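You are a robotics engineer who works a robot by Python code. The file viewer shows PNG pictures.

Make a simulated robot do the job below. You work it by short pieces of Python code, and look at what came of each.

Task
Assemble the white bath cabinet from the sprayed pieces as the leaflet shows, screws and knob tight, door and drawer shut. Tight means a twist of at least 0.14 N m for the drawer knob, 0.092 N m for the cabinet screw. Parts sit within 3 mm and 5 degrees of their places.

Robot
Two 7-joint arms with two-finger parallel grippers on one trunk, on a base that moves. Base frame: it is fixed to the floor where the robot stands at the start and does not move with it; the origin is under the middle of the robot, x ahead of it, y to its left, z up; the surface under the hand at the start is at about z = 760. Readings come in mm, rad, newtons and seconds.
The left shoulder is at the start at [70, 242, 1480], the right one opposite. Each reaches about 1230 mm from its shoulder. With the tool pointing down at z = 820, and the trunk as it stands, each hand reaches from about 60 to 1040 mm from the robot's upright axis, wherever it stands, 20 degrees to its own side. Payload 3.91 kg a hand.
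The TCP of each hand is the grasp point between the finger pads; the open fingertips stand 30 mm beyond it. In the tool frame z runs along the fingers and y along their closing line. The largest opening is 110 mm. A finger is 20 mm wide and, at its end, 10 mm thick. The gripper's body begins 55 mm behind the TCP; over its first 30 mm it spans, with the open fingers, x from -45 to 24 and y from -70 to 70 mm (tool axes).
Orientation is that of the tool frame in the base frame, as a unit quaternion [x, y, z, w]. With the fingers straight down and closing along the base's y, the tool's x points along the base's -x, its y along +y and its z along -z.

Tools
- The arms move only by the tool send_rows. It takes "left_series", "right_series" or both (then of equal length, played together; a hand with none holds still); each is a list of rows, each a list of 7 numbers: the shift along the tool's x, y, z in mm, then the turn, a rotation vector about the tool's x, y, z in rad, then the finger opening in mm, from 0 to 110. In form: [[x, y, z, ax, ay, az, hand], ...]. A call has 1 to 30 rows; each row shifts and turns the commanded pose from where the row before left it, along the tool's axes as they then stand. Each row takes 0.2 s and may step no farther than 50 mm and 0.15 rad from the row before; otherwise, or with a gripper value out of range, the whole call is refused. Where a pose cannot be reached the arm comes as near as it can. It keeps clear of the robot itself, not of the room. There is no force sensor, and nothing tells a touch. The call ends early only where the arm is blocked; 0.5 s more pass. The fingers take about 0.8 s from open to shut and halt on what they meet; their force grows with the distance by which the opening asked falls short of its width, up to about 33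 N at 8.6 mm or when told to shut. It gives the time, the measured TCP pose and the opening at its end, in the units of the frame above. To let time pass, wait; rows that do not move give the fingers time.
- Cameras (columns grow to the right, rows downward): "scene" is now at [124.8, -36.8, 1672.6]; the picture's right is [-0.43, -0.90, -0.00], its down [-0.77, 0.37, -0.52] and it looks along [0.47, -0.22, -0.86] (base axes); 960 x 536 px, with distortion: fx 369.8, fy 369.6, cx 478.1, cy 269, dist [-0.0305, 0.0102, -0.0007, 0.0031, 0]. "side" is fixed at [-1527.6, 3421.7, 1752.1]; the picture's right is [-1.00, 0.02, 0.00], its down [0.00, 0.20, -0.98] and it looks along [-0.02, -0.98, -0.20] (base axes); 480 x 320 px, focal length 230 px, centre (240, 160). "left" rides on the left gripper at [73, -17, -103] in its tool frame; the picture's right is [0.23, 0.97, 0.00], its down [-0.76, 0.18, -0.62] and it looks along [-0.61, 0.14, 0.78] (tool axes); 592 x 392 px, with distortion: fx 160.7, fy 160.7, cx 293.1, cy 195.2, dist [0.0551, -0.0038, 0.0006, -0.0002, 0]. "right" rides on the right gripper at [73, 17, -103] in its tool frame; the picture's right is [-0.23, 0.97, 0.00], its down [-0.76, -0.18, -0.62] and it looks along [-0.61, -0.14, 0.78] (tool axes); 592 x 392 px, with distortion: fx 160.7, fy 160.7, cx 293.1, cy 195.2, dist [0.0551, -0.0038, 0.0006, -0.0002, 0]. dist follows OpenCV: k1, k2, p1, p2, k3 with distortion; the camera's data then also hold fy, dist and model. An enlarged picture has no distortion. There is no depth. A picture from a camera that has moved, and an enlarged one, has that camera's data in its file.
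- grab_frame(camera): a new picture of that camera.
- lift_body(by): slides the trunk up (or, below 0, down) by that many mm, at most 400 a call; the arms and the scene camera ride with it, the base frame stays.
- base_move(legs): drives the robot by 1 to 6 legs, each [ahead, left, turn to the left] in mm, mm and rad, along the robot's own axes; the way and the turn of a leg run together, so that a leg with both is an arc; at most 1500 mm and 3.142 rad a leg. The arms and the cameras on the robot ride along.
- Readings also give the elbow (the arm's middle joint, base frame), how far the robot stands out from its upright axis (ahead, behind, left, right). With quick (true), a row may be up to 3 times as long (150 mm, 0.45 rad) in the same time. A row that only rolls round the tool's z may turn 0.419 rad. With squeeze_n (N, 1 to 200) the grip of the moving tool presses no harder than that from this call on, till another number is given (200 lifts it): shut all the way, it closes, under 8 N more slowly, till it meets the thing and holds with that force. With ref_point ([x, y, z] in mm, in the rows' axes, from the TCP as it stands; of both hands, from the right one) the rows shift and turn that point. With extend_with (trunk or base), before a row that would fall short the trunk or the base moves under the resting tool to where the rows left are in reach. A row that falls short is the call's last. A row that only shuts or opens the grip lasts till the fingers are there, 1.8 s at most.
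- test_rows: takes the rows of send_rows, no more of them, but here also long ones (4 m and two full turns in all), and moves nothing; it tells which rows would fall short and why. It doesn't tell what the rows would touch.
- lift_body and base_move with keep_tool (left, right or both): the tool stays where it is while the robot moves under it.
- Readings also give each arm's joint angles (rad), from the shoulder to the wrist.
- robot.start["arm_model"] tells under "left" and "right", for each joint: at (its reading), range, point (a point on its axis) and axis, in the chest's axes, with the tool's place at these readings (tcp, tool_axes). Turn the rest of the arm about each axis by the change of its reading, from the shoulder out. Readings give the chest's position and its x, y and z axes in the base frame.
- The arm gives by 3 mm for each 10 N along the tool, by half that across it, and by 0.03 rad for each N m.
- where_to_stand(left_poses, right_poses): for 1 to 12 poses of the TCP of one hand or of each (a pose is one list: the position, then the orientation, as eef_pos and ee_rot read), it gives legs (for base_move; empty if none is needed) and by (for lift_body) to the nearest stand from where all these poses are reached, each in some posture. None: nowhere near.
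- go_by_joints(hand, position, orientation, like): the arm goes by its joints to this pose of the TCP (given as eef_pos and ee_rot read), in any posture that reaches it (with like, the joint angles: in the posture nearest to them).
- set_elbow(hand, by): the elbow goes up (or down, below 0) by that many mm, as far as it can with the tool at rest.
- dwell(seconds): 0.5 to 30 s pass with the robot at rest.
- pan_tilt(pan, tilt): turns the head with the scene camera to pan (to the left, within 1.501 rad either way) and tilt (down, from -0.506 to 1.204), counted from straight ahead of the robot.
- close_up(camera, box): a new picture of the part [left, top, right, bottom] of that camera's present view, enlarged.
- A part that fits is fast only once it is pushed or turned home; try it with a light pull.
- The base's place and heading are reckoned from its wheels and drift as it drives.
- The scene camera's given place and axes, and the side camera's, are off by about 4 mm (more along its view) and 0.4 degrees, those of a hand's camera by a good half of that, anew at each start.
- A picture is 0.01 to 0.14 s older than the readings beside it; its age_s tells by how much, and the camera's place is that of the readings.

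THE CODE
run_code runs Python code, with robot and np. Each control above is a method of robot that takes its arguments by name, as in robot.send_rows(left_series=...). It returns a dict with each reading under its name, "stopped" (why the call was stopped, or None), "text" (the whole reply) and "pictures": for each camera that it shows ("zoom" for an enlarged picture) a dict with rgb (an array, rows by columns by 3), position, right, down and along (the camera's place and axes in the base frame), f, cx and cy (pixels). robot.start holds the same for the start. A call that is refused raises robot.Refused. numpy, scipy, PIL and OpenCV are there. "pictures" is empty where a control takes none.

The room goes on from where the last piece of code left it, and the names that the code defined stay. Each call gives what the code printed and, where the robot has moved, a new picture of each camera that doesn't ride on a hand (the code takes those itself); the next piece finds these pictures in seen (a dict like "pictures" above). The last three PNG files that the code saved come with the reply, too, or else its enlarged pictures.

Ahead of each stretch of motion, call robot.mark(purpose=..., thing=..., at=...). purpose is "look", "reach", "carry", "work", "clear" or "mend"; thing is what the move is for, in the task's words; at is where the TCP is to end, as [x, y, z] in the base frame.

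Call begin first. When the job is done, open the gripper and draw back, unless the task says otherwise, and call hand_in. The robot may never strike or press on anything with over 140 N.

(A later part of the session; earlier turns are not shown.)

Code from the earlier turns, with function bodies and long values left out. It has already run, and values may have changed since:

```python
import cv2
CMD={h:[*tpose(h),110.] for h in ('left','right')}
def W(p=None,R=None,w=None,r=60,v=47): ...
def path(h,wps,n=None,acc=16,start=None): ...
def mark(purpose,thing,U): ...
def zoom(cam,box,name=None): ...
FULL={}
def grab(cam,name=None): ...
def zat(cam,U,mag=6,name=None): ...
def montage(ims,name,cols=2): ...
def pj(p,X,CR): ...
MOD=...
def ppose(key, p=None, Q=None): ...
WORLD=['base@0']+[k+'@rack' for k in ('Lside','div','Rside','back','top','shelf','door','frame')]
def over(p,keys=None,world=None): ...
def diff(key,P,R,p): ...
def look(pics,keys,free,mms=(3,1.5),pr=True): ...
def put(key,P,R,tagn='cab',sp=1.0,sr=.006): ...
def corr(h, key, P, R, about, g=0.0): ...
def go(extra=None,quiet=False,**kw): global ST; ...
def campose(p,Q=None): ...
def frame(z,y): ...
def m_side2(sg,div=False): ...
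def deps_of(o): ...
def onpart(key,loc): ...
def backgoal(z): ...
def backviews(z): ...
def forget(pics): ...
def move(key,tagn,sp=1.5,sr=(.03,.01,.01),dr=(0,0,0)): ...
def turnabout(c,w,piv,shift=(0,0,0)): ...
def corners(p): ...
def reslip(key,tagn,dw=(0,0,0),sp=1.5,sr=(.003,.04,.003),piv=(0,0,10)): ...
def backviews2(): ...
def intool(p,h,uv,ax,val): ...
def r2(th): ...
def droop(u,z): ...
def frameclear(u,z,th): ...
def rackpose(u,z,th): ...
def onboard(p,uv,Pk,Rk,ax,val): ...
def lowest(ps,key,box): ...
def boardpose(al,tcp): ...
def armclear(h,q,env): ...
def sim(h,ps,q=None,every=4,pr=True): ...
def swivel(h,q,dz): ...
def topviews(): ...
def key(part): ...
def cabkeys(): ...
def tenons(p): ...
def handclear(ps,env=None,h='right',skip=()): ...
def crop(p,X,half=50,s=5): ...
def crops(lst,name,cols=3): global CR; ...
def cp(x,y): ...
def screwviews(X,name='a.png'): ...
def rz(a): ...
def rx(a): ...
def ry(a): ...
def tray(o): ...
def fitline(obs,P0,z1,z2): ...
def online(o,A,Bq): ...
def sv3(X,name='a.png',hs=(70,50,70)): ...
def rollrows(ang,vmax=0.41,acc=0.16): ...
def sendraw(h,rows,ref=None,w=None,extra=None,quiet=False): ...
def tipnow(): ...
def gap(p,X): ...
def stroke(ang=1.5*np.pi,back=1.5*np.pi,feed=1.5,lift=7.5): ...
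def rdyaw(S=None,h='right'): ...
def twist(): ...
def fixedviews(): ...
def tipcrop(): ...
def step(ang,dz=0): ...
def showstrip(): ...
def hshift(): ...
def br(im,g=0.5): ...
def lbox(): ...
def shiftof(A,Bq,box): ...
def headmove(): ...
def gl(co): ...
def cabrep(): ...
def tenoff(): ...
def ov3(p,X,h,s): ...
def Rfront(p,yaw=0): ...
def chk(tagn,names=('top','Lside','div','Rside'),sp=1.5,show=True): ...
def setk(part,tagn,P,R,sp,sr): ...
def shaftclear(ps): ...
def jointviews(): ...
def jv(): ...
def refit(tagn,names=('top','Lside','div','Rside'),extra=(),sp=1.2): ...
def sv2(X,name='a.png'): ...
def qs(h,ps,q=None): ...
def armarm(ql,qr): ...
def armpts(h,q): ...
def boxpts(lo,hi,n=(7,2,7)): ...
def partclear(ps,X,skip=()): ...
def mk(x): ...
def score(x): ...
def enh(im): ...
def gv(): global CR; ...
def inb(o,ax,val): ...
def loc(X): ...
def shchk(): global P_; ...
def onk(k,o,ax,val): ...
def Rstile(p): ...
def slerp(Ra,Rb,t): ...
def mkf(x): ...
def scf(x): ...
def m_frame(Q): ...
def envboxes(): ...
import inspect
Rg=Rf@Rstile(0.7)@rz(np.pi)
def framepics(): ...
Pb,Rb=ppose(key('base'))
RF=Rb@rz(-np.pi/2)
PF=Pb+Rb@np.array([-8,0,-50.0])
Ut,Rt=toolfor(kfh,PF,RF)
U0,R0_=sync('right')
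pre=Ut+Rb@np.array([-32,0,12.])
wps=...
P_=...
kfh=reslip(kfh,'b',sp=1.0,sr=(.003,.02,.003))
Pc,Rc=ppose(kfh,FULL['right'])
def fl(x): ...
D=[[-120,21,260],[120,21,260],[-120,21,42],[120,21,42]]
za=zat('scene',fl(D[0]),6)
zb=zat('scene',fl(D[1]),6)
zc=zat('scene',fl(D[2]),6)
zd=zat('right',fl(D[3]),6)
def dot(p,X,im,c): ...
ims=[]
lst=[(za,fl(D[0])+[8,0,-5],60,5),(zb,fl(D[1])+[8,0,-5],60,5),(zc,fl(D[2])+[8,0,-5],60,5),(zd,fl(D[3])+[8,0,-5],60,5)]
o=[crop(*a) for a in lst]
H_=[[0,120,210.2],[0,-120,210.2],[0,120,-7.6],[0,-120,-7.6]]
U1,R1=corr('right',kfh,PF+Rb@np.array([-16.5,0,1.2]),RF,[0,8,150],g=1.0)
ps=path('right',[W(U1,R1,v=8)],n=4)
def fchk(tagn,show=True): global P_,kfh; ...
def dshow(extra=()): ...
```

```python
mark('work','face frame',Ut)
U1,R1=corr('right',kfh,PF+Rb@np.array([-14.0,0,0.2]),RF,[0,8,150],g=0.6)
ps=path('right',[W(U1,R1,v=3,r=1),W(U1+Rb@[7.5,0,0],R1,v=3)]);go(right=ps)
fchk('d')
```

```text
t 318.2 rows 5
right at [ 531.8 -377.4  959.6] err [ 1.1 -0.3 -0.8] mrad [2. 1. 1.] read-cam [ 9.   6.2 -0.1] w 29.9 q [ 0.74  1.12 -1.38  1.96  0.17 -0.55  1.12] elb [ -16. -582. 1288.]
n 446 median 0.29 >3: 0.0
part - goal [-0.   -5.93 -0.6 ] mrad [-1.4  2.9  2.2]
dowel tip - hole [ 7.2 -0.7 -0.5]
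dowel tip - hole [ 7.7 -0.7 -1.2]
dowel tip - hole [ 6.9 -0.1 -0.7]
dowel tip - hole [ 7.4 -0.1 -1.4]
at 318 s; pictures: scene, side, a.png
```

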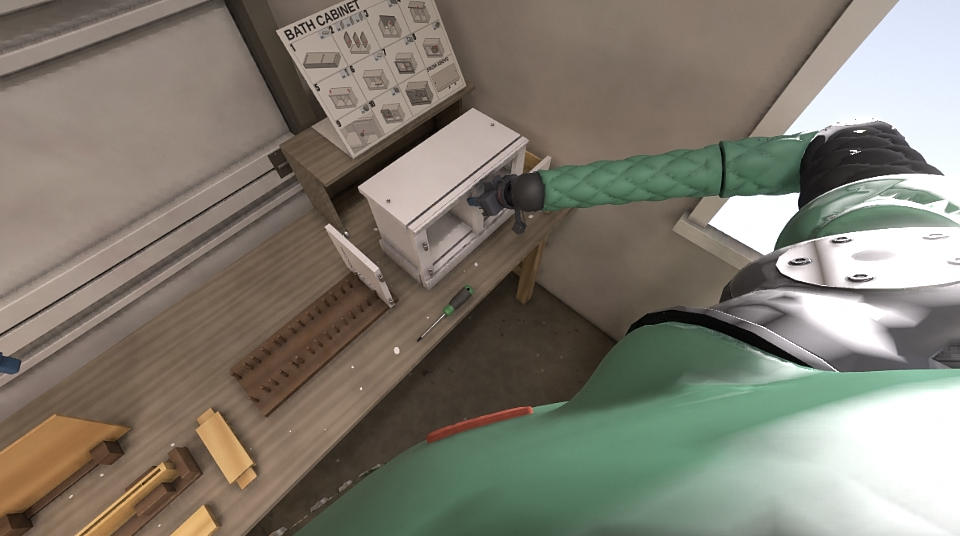

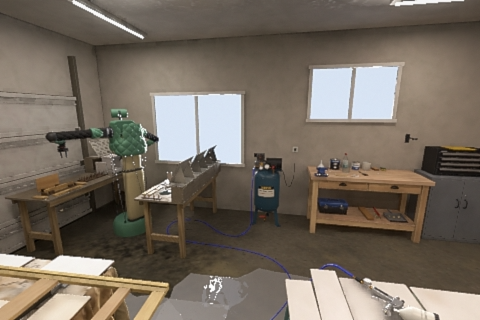

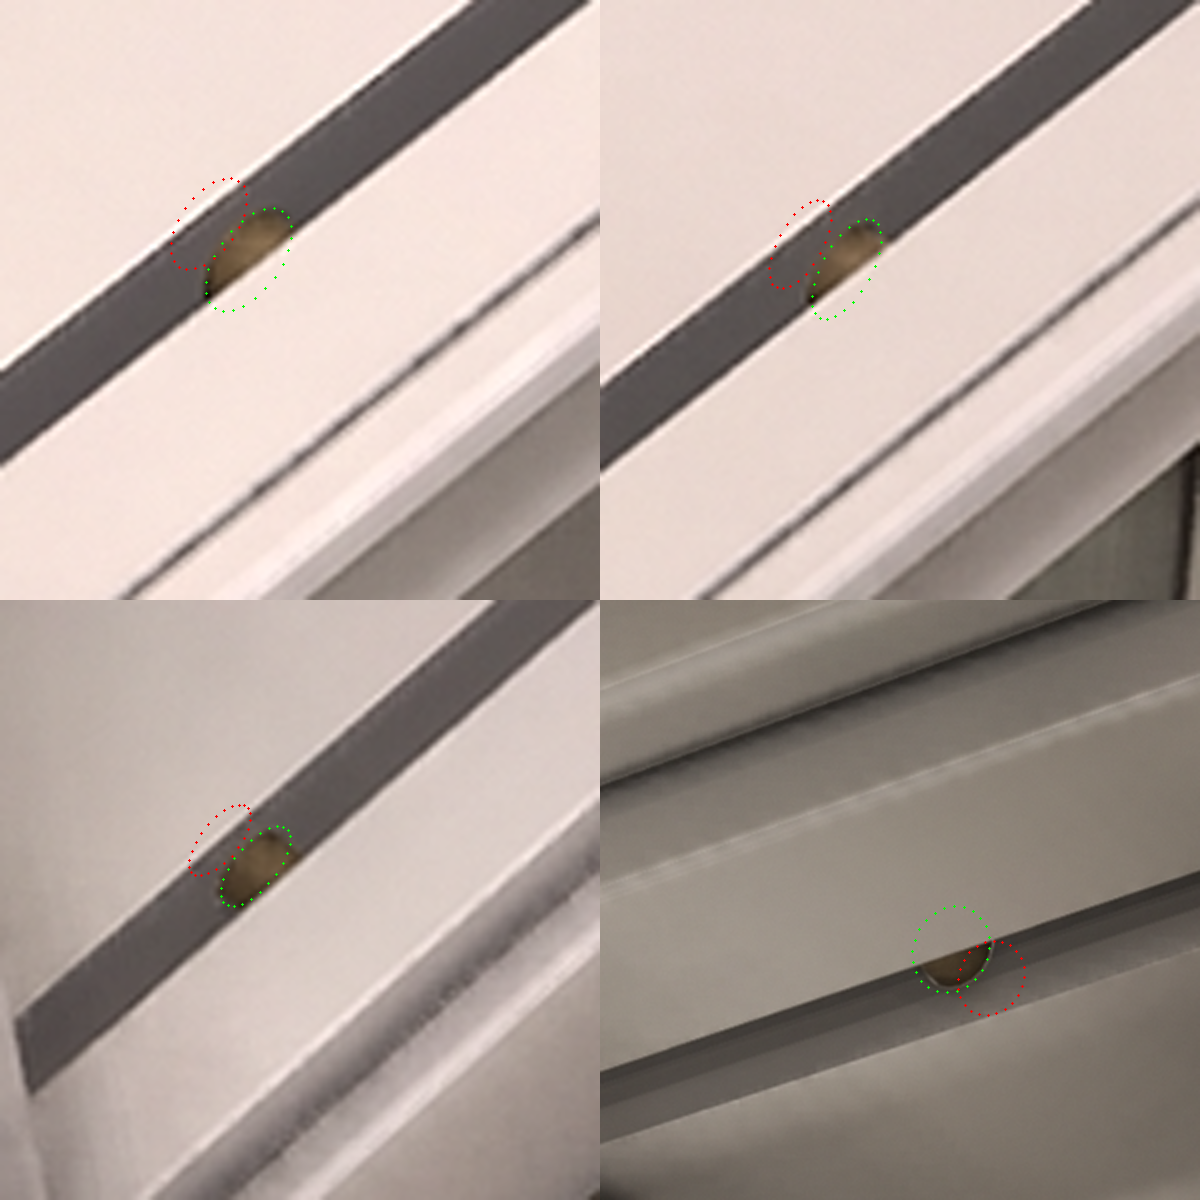

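```python
U1=CMD['right'][0]+Rb@np.array([7.5,0.2,0.5])
go(right=path('right',[W(U1,None,v=2.5)]))
fchk('e')
montage([over(p,[k for k in WORLD if not k.startswith('door')]) for p in (P_[0],P_[1],P_[2])],'b.png',2)
```

```text
t 319.2 rows 5
right at [ 538.3 -377.9  959.5] err [ 0.2 -0.9 -1.3] mrad [-1.  1. -1.] read-cam [ 8.8  5.9 -0.1] w 29.9 q [ 0.75  1.11 -1.38  1.95  0.18 -0.56  1.11] elb [ -13. -581. 1281.]
n 410 median 0.36 >3: 0.0
part - goal [ 0.67  0.38 -0.89] mrad [-2.8  0.8  0. ]
dowel tip - hole [14.1 -0.9 -1. ]
dowel tip - hole [14.1 -0.9 -1.2]
dowel tip - hole [13.5 -0.7 -1.2]
dowel tip - hole [13.5 -0.7 -1.4]
at 319 s; pictures: scene, side, a.png, b.png
```

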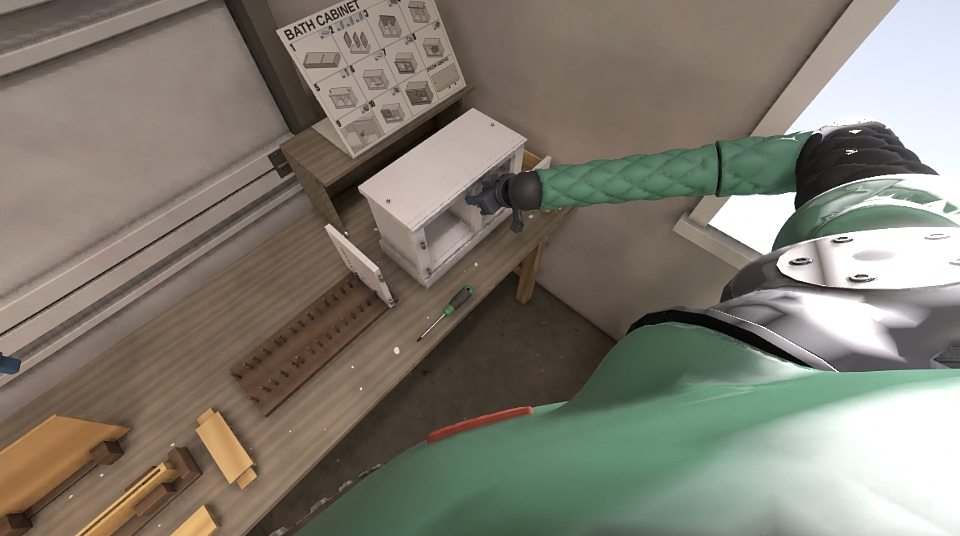

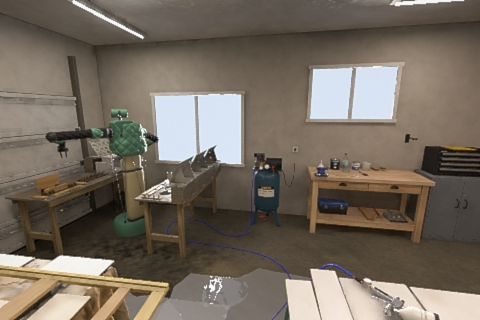

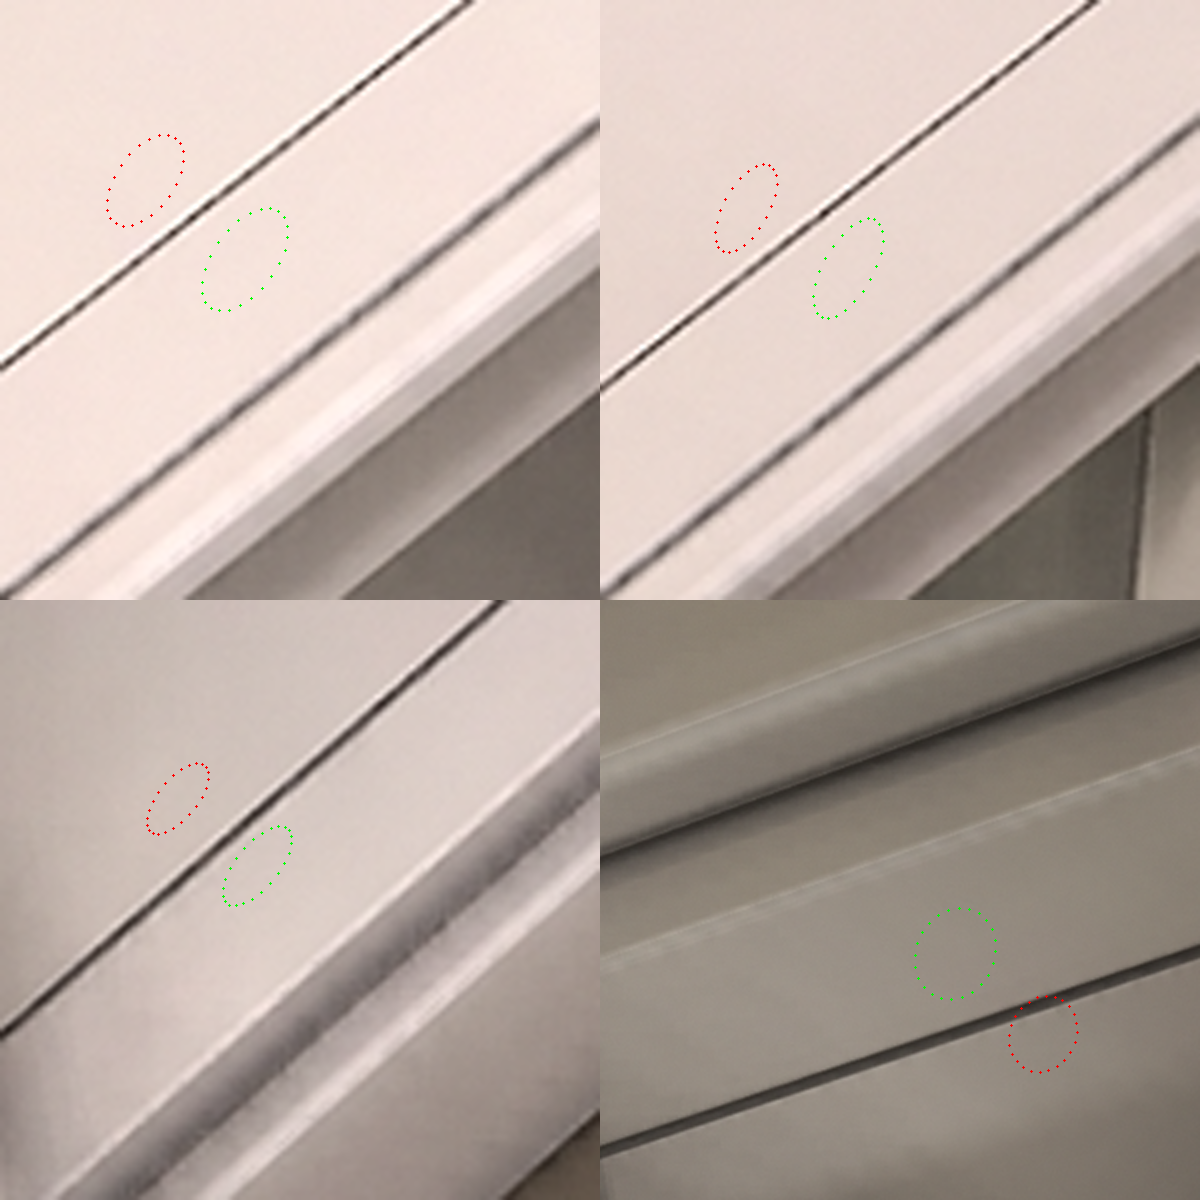

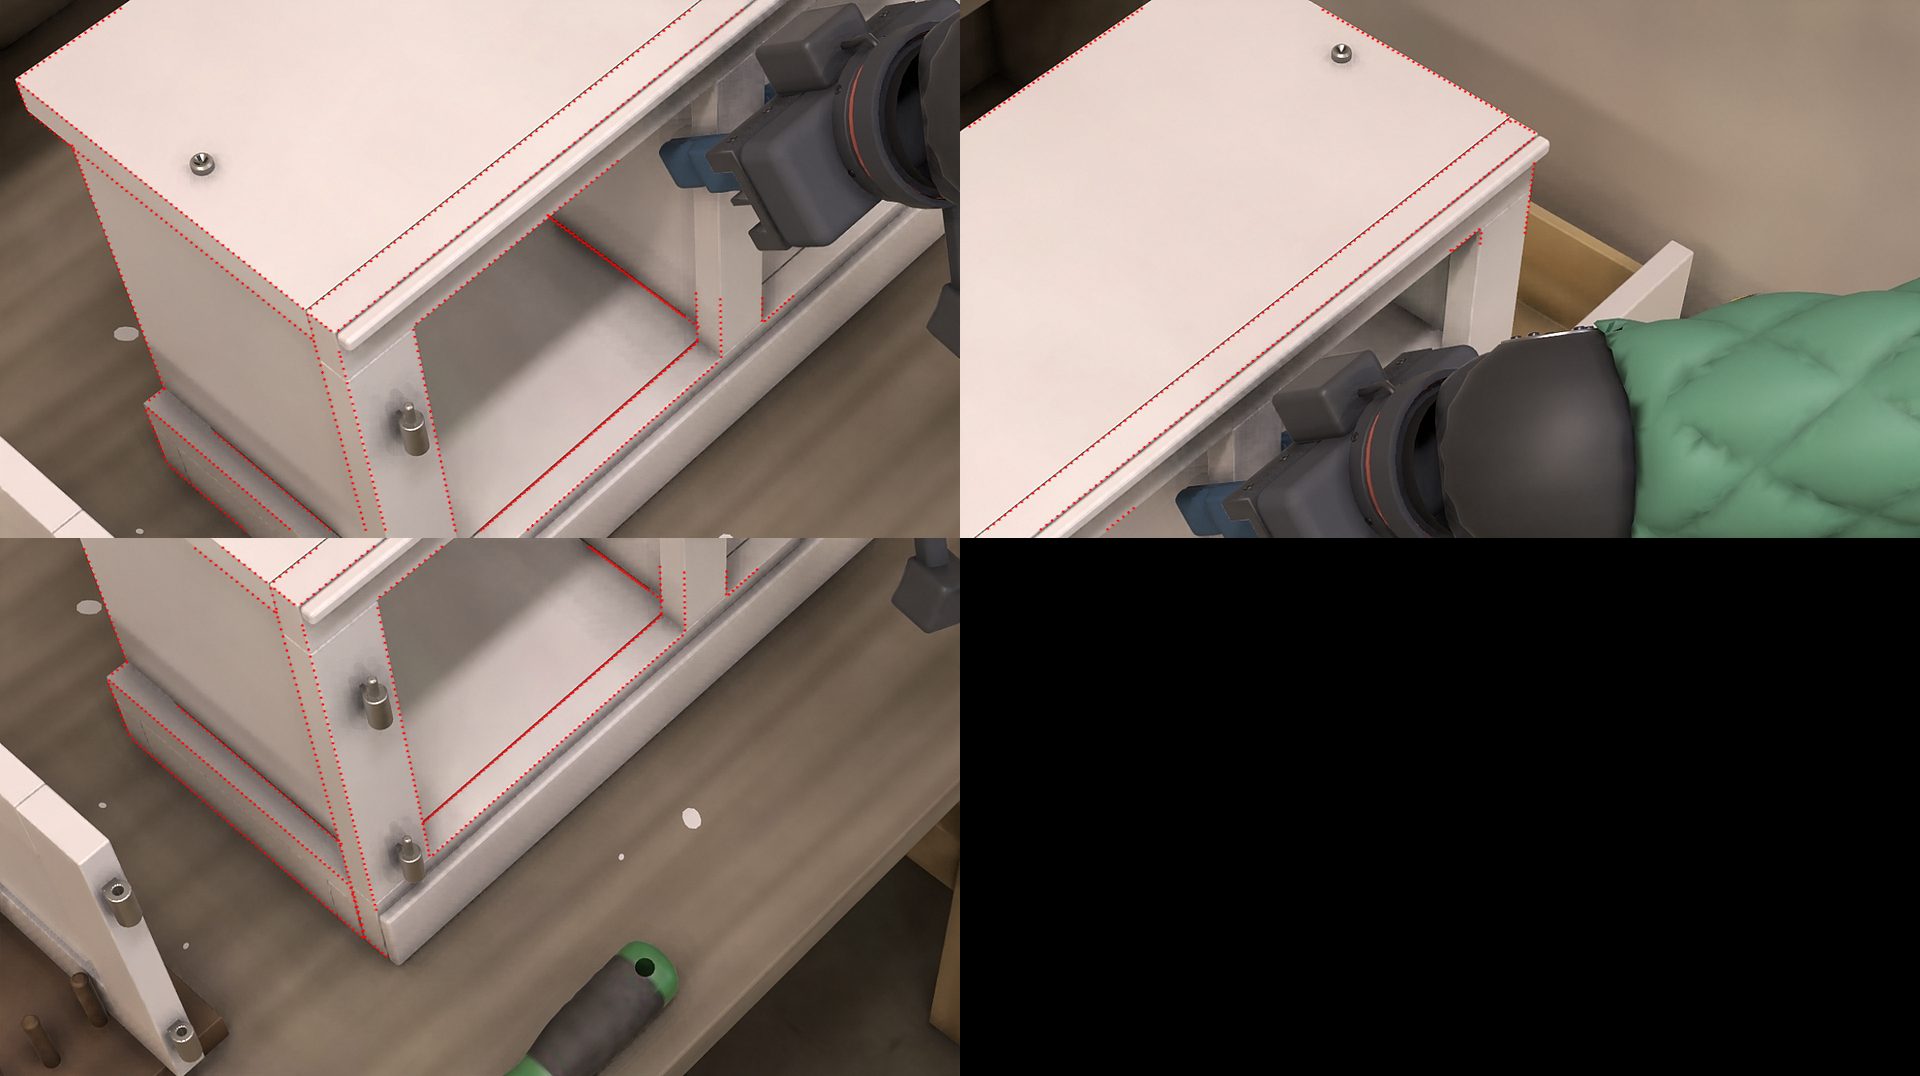

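```python
def gaps(name):
    grab('right');Pb,Rb=ppose(key('base'))
    pts=[Pb+Rb@np.array(x,float) for x in ([0,195,218],[0,-190,218],[0,150,0],[0,200,-25])]
    zs=[zat('scene',X_,6) for X_ in pts]+[zat('right',Pb+Rb@np.array([0,-120,0.]),6),zat('right',Pb+Rb@np.array([0,40,0.]),6)]
    pts+=[Pb+Rb@np.array([0,-120,0.]),Pb+Rb@np.array([0,40,0.])]
    crops([(z,X_,50 if i<4 else 125,5 if i<4 else 2) for i,(z,X_) in enumerate(zip(zs,pts))],name,3);return zs
g0=gaps('a.png')
U1=CMD['right'][0]+Rb@np.array([3.0,0,0])
go(right=path('right',[W(U1,None,v=1.5)]))
g1=gaps('b.png')
```

```text
t 320.2 rows 3
right at [ 538.5 -377.8  959.6] err [-2.7 -0.9 -1.2] mrad [-1.  2. -1.] read-cam [ 8.8  6.  -0.1] w 29.9 q [ 0.75  1.11 -1.39  1.95  0.18 -0.56  1.1 ] elb [ -12. -583. 1285.]
at 320 s; pictures: scene, side, a.png, b.png
```

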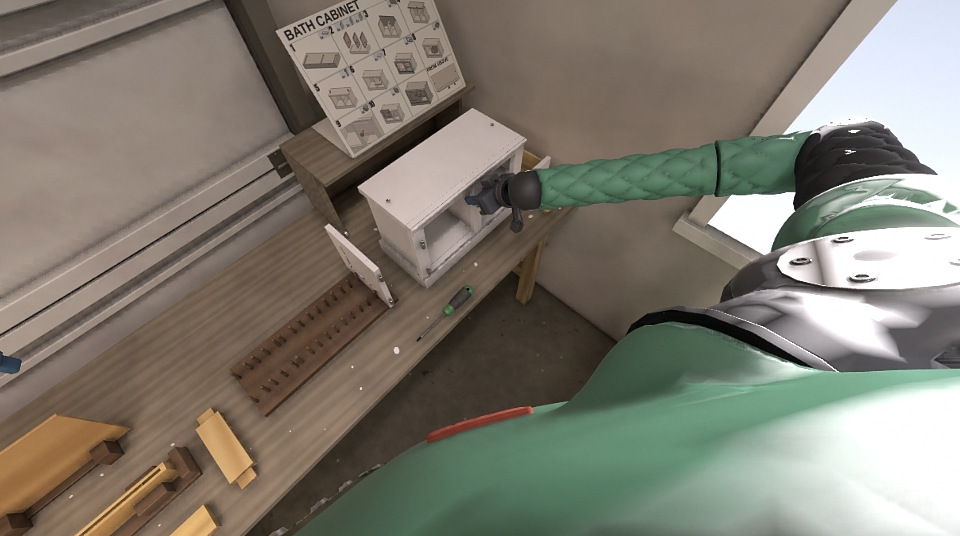

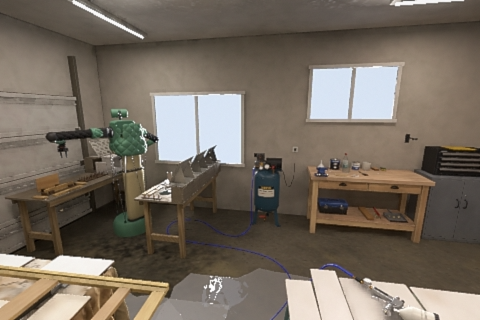

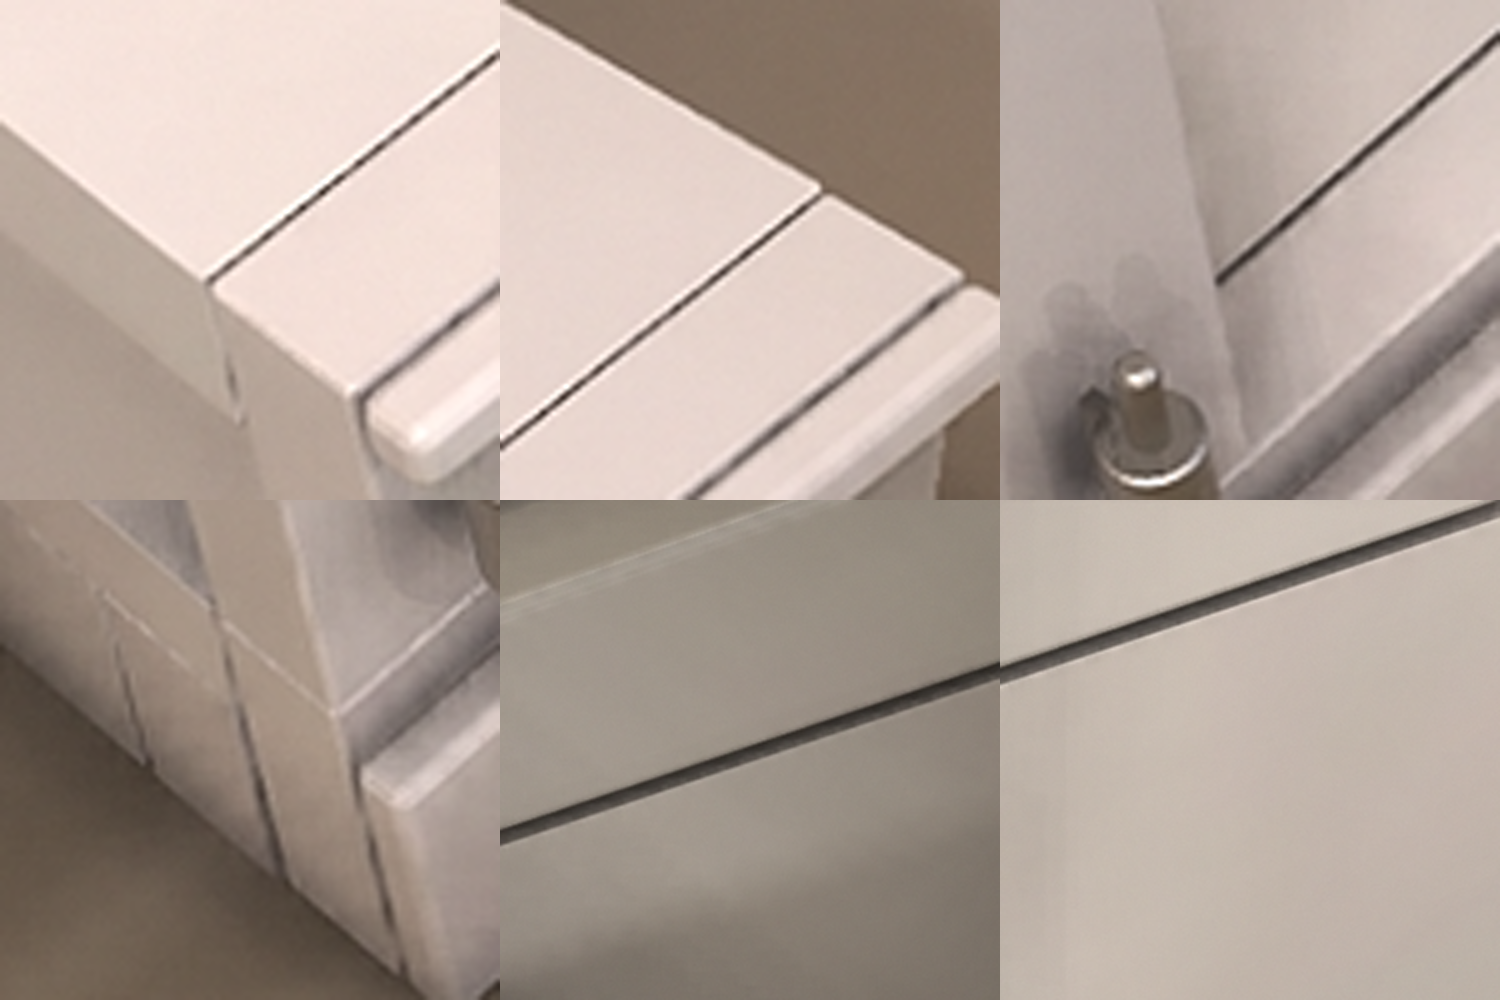

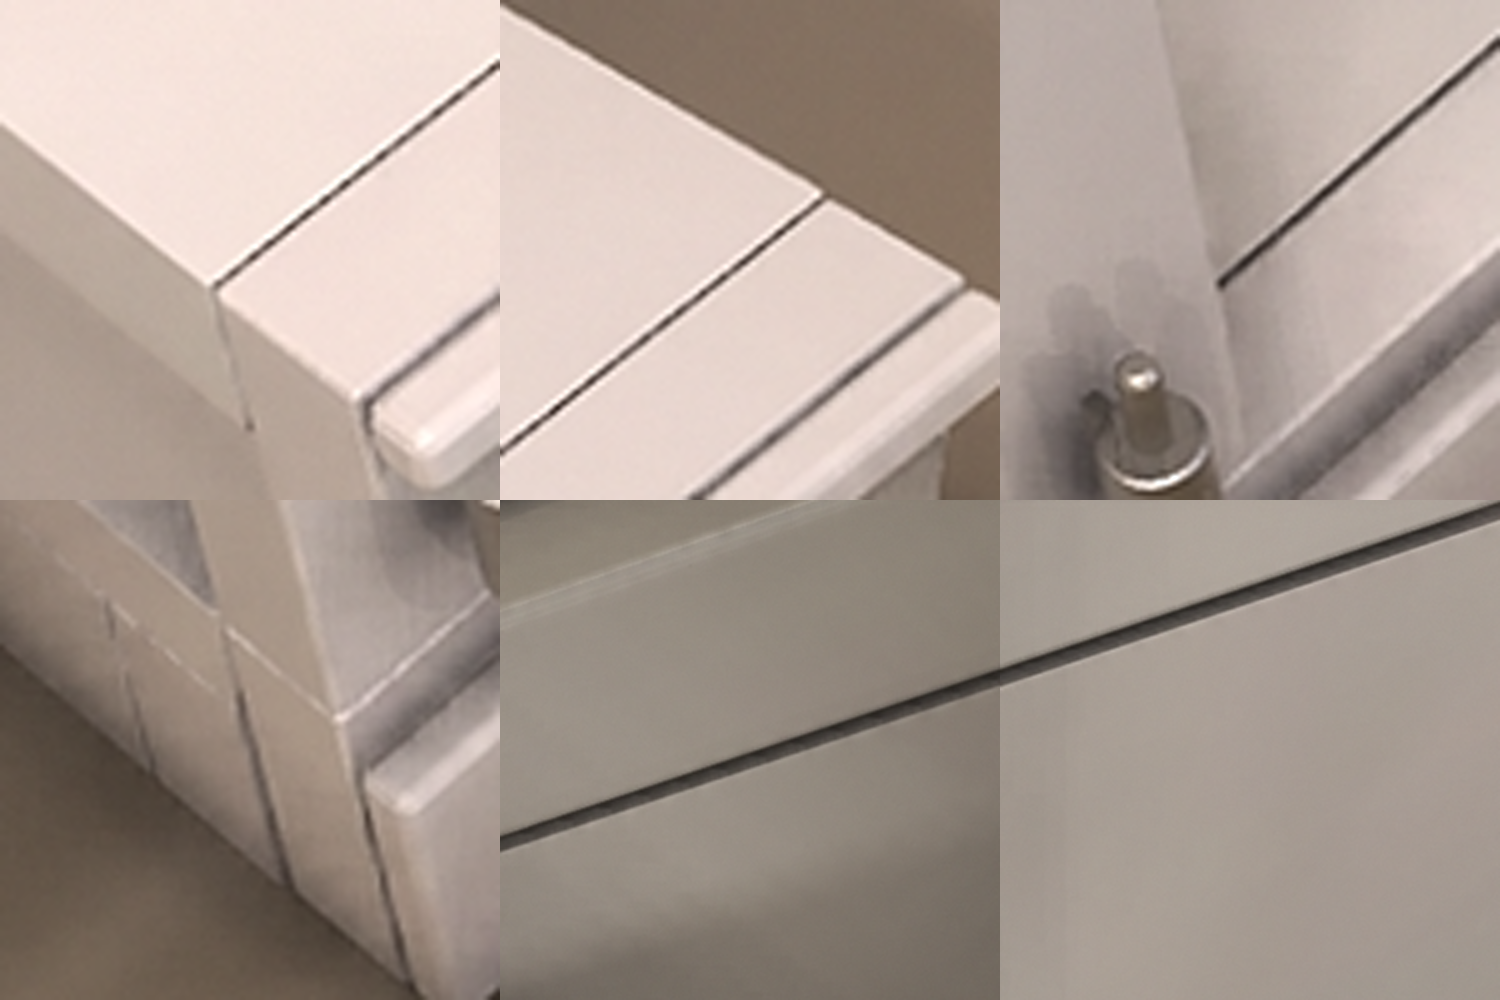

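```python
U1=CMD['right'][0]+Rb@np.array([-6.0,0,0])
go(right=path('right',[W(U1,None,v=2.5)]))
g2=gaps('b.png')
```

```text
t 321.2 rows 4
right at [ 538.5 -377.9  959.6] err [ 3.3 -1.  -1.3] mrad [-1.  1. -1.] read-cam [ 8.8  5.9 -0.2] w 29.9 q [ 0.74  1.11 -1.38  1.95  0.18 -0.56  1.11] elb [ -15. -582. 1287.]
at 321 s; pictures: scene, side, b.png
```

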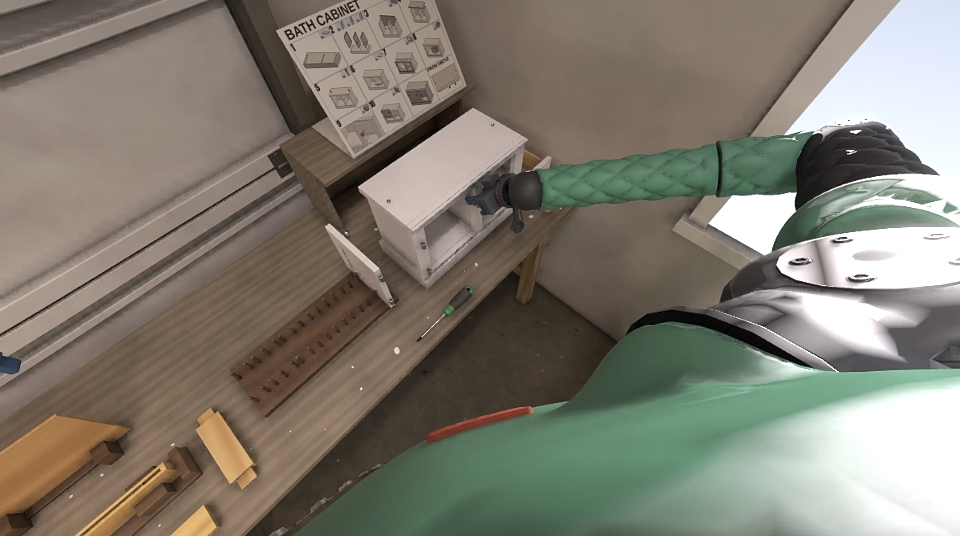

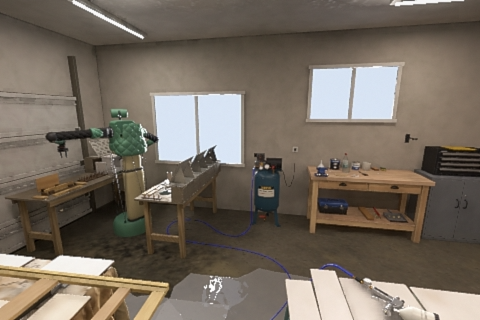

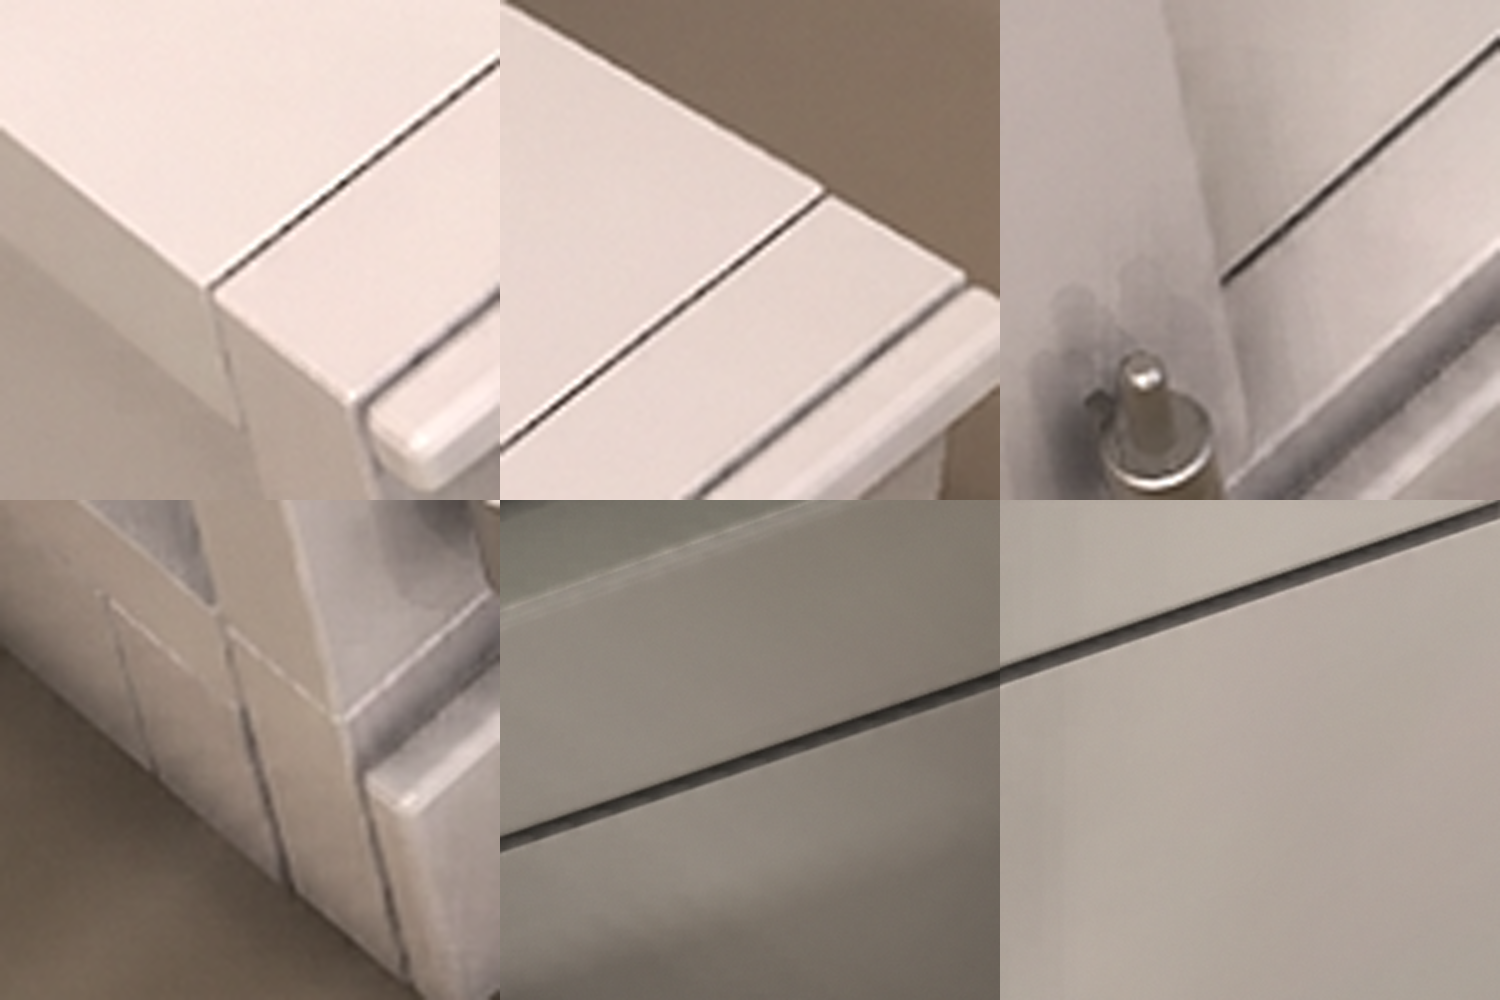

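```python
Pc,Rc=ppose(kfh,FULL['right']);kf=put(kfh,Pc,Rc,'cab',sp=.7,sr=.003)
d1=zat('scene',[600,-650,830],6);d2=zat('right',[545,-652,810],3)
montage([enh(d1['rgb']) if False else d1['rgb'],d2['rgb']],'a.png',1)
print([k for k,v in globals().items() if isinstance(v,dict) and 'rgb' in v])
print(MOD.keys());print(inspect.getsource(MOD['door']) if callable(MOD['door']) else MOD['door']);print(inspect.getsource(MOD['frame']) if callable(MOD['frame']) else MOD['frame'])
```

```text
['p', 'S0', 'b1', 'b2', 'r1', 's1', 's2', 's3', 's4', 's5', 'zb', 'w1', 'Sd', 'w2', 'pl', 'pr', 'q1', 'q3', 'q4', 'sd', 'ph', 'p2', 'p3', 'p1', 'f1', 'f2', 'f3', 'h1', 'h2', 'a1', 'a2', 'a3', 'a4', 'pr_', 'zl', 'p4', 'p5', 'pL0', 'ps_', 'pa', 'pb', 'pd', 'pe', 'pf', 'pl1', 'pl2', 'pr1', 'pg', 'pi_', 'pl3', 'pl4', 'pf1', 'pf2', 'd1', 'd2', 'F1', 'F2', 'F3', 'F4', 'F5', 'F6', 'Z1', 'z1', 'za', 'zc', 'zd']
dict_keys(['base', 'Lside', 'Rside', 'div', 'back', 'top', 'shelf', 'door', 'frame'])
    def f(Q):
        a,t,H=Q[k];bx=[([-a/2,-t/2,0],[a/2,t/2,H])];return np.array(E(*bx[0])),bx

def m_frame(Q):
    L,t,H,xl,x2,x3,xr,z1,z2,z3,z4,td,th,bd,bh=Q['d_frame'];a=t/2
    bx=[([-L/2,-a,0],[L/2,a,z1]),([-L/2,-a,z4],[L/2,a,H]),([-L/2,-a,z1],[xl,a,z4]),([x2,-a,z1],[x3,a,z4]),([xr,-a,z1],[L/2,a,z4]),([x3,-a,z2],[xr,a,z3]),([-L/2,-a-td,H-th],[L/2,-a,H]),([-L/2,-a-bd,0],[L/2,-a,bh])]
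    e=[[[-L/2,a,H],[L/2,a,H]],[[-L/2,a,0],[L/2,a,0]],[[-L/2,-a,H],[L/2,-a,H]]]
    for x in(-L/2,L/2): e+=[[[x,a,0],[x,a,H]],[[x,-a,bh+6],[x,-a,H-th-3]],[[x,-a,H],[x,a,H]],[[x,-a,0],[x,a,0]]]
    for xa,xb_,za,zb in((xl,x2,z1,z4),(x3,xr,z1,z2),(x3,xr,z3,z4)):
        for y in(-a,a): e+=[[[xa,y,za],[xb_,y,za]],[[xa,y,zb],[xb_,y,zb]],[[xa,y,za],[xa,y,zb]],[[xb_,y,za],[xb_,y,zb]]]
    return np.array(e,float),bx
at 321 s; pictures: a.png
```

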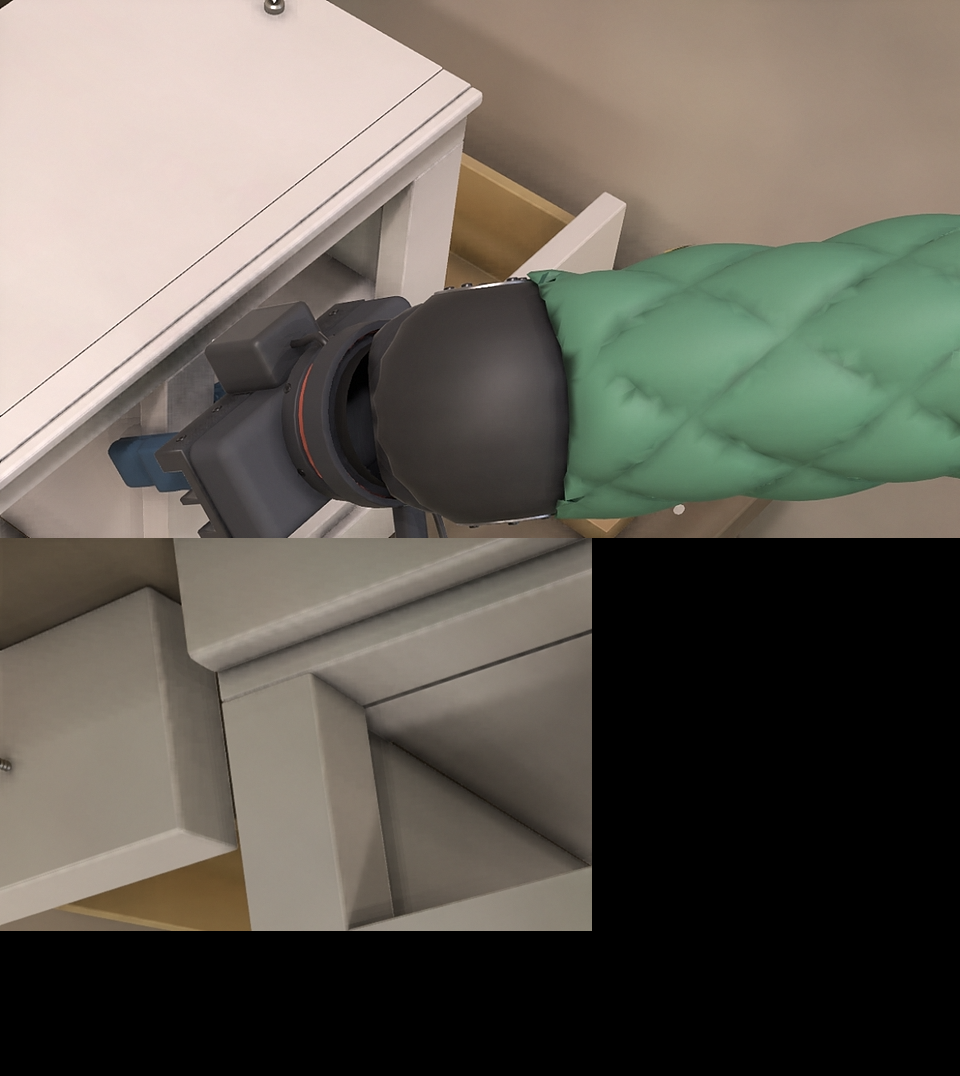

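```python
allp={}
for k,v in list(globals().items()):
    if isinstance(v,dict) and 'rgb' in v and 'shot' in v: allp[id(v)]=(k,v)
    elif isinstance(v,list) and len(v) and len(v)<3000:
        for i,x in enumerate(v):
            if isinstance(x,dict) and 'rgb' in x and 'shot' in x: allp.setdefault(id(x),('%s[%d]'%(k,i),x))
cand=[]
for k,p in allp.values():
    try:
        cpz=campose(p);c=pj(p,np.array([600,-650,820.]),cpz);q=c[0];H,Wd=p['rgb'].shape[:2]
        c2=pj(p,np.array([600,-650,870.]),cpz)[0]
        if 0<q[0]<Wd and 0<q[1]<H and c[1]>0: cand.append((p['shot'],k,p['cam'],q.round(),round(p['f']),p))
    except Exception as e: pass
cand.sort(key=lambda a:a[0])
for c in cand: print(c[:5])
```

```text
(0, 'b2', 'scene', array([681., 229.]), 2193)
(0, 'w2', 'right', array([424., 361.]), 508)
(0, 'PICS[11]', 'right', array([ 82., 141.]), 572)
(1, 'ALL[27]', 'scene', array([855., 243.]), 2209)
(1, 'ALL[28]', 'right', array([ 82., 139.]), 572)
(4, 'P3[2]', 'scene', array([914., 231.]), 2211)
(5, 'P4[1]', 'scene', array([912., 231.]), 2211)
(10, 'P6[1]', 'scene', array([915., 232.]), 2211)
(10, 'P6[4]', 'right', array([ 67., 167.]), 416)
(16, 'q1', 'side', array([414., 139.]), 1379)
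(18, 'PA[1]', 'scene', array([665., 119.]), 1840)
(18, 'PA[5]', 'right', array([140., 217.]), 420)
(19, 'P9[1]', 'scene', array([762., 204.]), 2208)
(22, 'P8[0]', 'scene', array([638., 157.]), 2211)
(22, 'P8[2]', 'right', array([284., 273.]), 423)
(22, 'P8[3]', 'right', array([  2., 297.]), 494)
(23, 'Pa[0]', 'scene', array([631., 161.]), 2193)
(23, 'Pa[1]', 'right', array([356., 283.]), 426)
(25, 'PB[1]', 'scene', array([767., 234.]), 2208)
(25, 'PB[6]', 'right', array([122., 183.]), 421)
(27, 'PC[1]', 'scene', array([776., 537.]), 2193)
(27, 'PC[5]', 'left', array([239., 159.]), 490)
(27, 'PC[6]', 'left', array([287., 330.]), 416)
(27, 'PC[7]', 'left', array([255., 373.]), 336)
(28, 'PD[1]', 'scene', array([775., 537.]), 2193)
(28, 'PD[5]', 'left', array([241., 155.]), 487)
(28, 'PD[6]', 'left', array([289., 332.]), 416)
(28, 'PD[7]', 'left', array([251., 381.]), 336)
(36, 'PE[1]', 'scene', array([776., 537.]), 2193)
(50, 'h1', 'scene', array([245.,  96.]), 2211)
(55, 'a4', 'left', array([ 75., 153.]), 973)
(59, 'a3', 'scene', array([234., 123.]), 2195)
(69, 'p5', 'left', array([ 46., 204.]), 959)
(91, 'pL0', 'left', array([298.,  70.]), 968)
(93, 'pb', 'scene', array([776., 216.]), 2206)
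(93, 'pd', 'scene', array([523., 119.]), 2212)
(93, 'pics[0]', 'scene', array([523., 426.]), 2206)
(93, 'pg', 'scene', array([740.,  47.]), 2211)
(93, 'pi_', 'scene', array([505., 236.]), 2191)
(93, 'pics[9]', 'left', array([301.,  88.]), 408)
(93, 'pics[11]', 'right', array([358.,  14.]), 413)
(94, 'pa', 'scene', array([536., 497.]), 2201)
(94, 'pl1', 'left', array([552., 288.]), 409)
(94, 'pl3', 'left', array([251., 243.]), 650)
(133, 'ps_', 'scene', array([522., 169.]), 370)
(136, 'zb', 'scene', array([541., 361.]), 2208)
(139, 'P_[1]', 'scene', array([554., 319.]), 2209)
(139, 'P_[3]', 'right', array([139., 192.]), 255)
(139, 'g0[1]', 'scene', array([469., 445.]), 2206)
(140, 'g1[1]', 'scene', array([467., 444.]), 2206)
(141, 'g2[1]', 'scene', array([464., 444.]), 2206)
(141, 'd1', 'scene', array([446., 270.]), 2210)
(141, 'd2', 'right', array([244., 330.]), 510)
at 321 s; pictures: none, as the robot has not moved
```

```python
cd={c[1]:c[5] for c in cand}
Xd=np.array([600,-650,820.])
crops([(cd['b2'],Xd,150,2),(cd['PICS[11]'],Xd,150,2),(cd['P8[2]'],Xd,150,2),(cd['Pa[1]'],Xd,150,2),(cd['PB[6]'],Xd,150,2),(cd['Pa[0]'],Xd,150,2)],'a.png',3)
```

```text
at 321 s; pictures: a.png
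```

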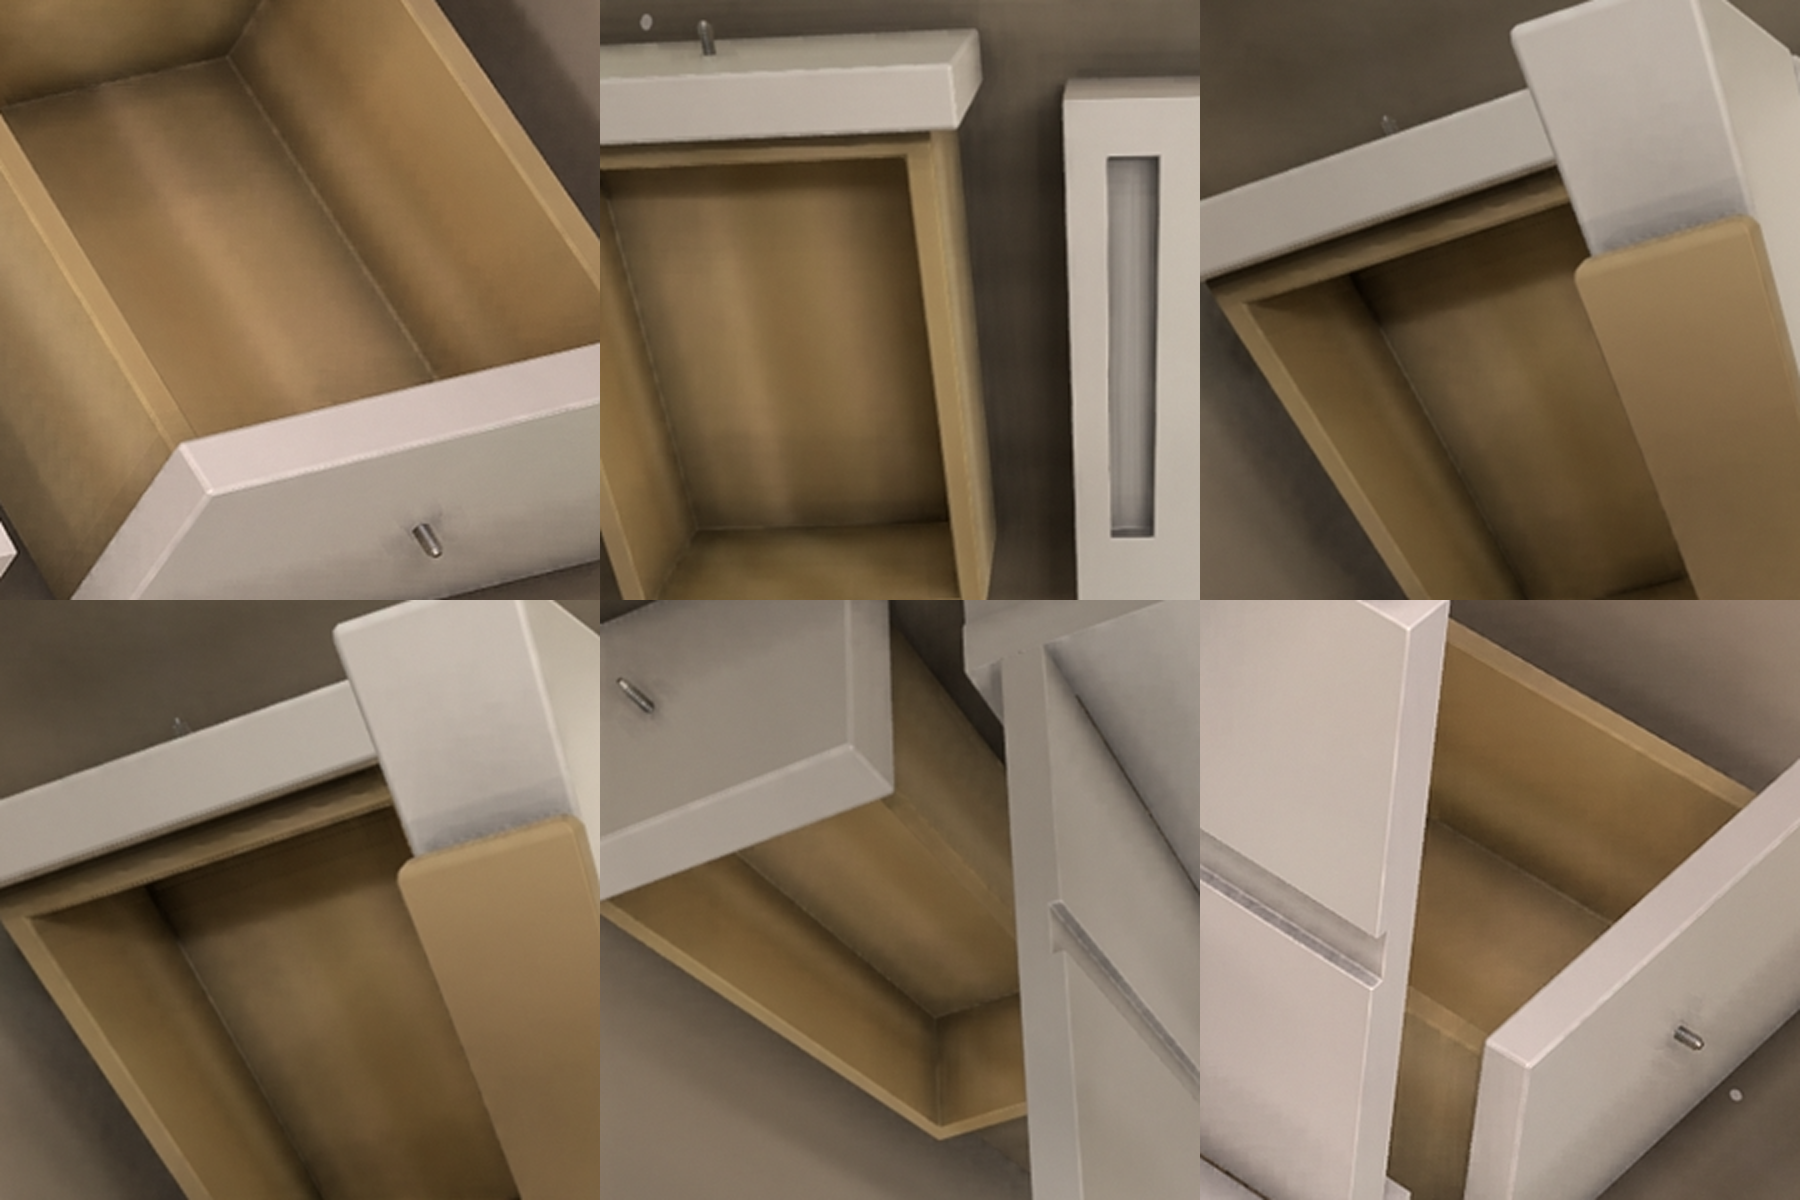

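```python
montage([cd['b2']['rgb'],cd['Pa[0]']['rgb'],cd['w2']['rgb'],cd['PB[6]']['rgb']],'a.png',2)
```

```text
at 321 s; pictures: a.png
```

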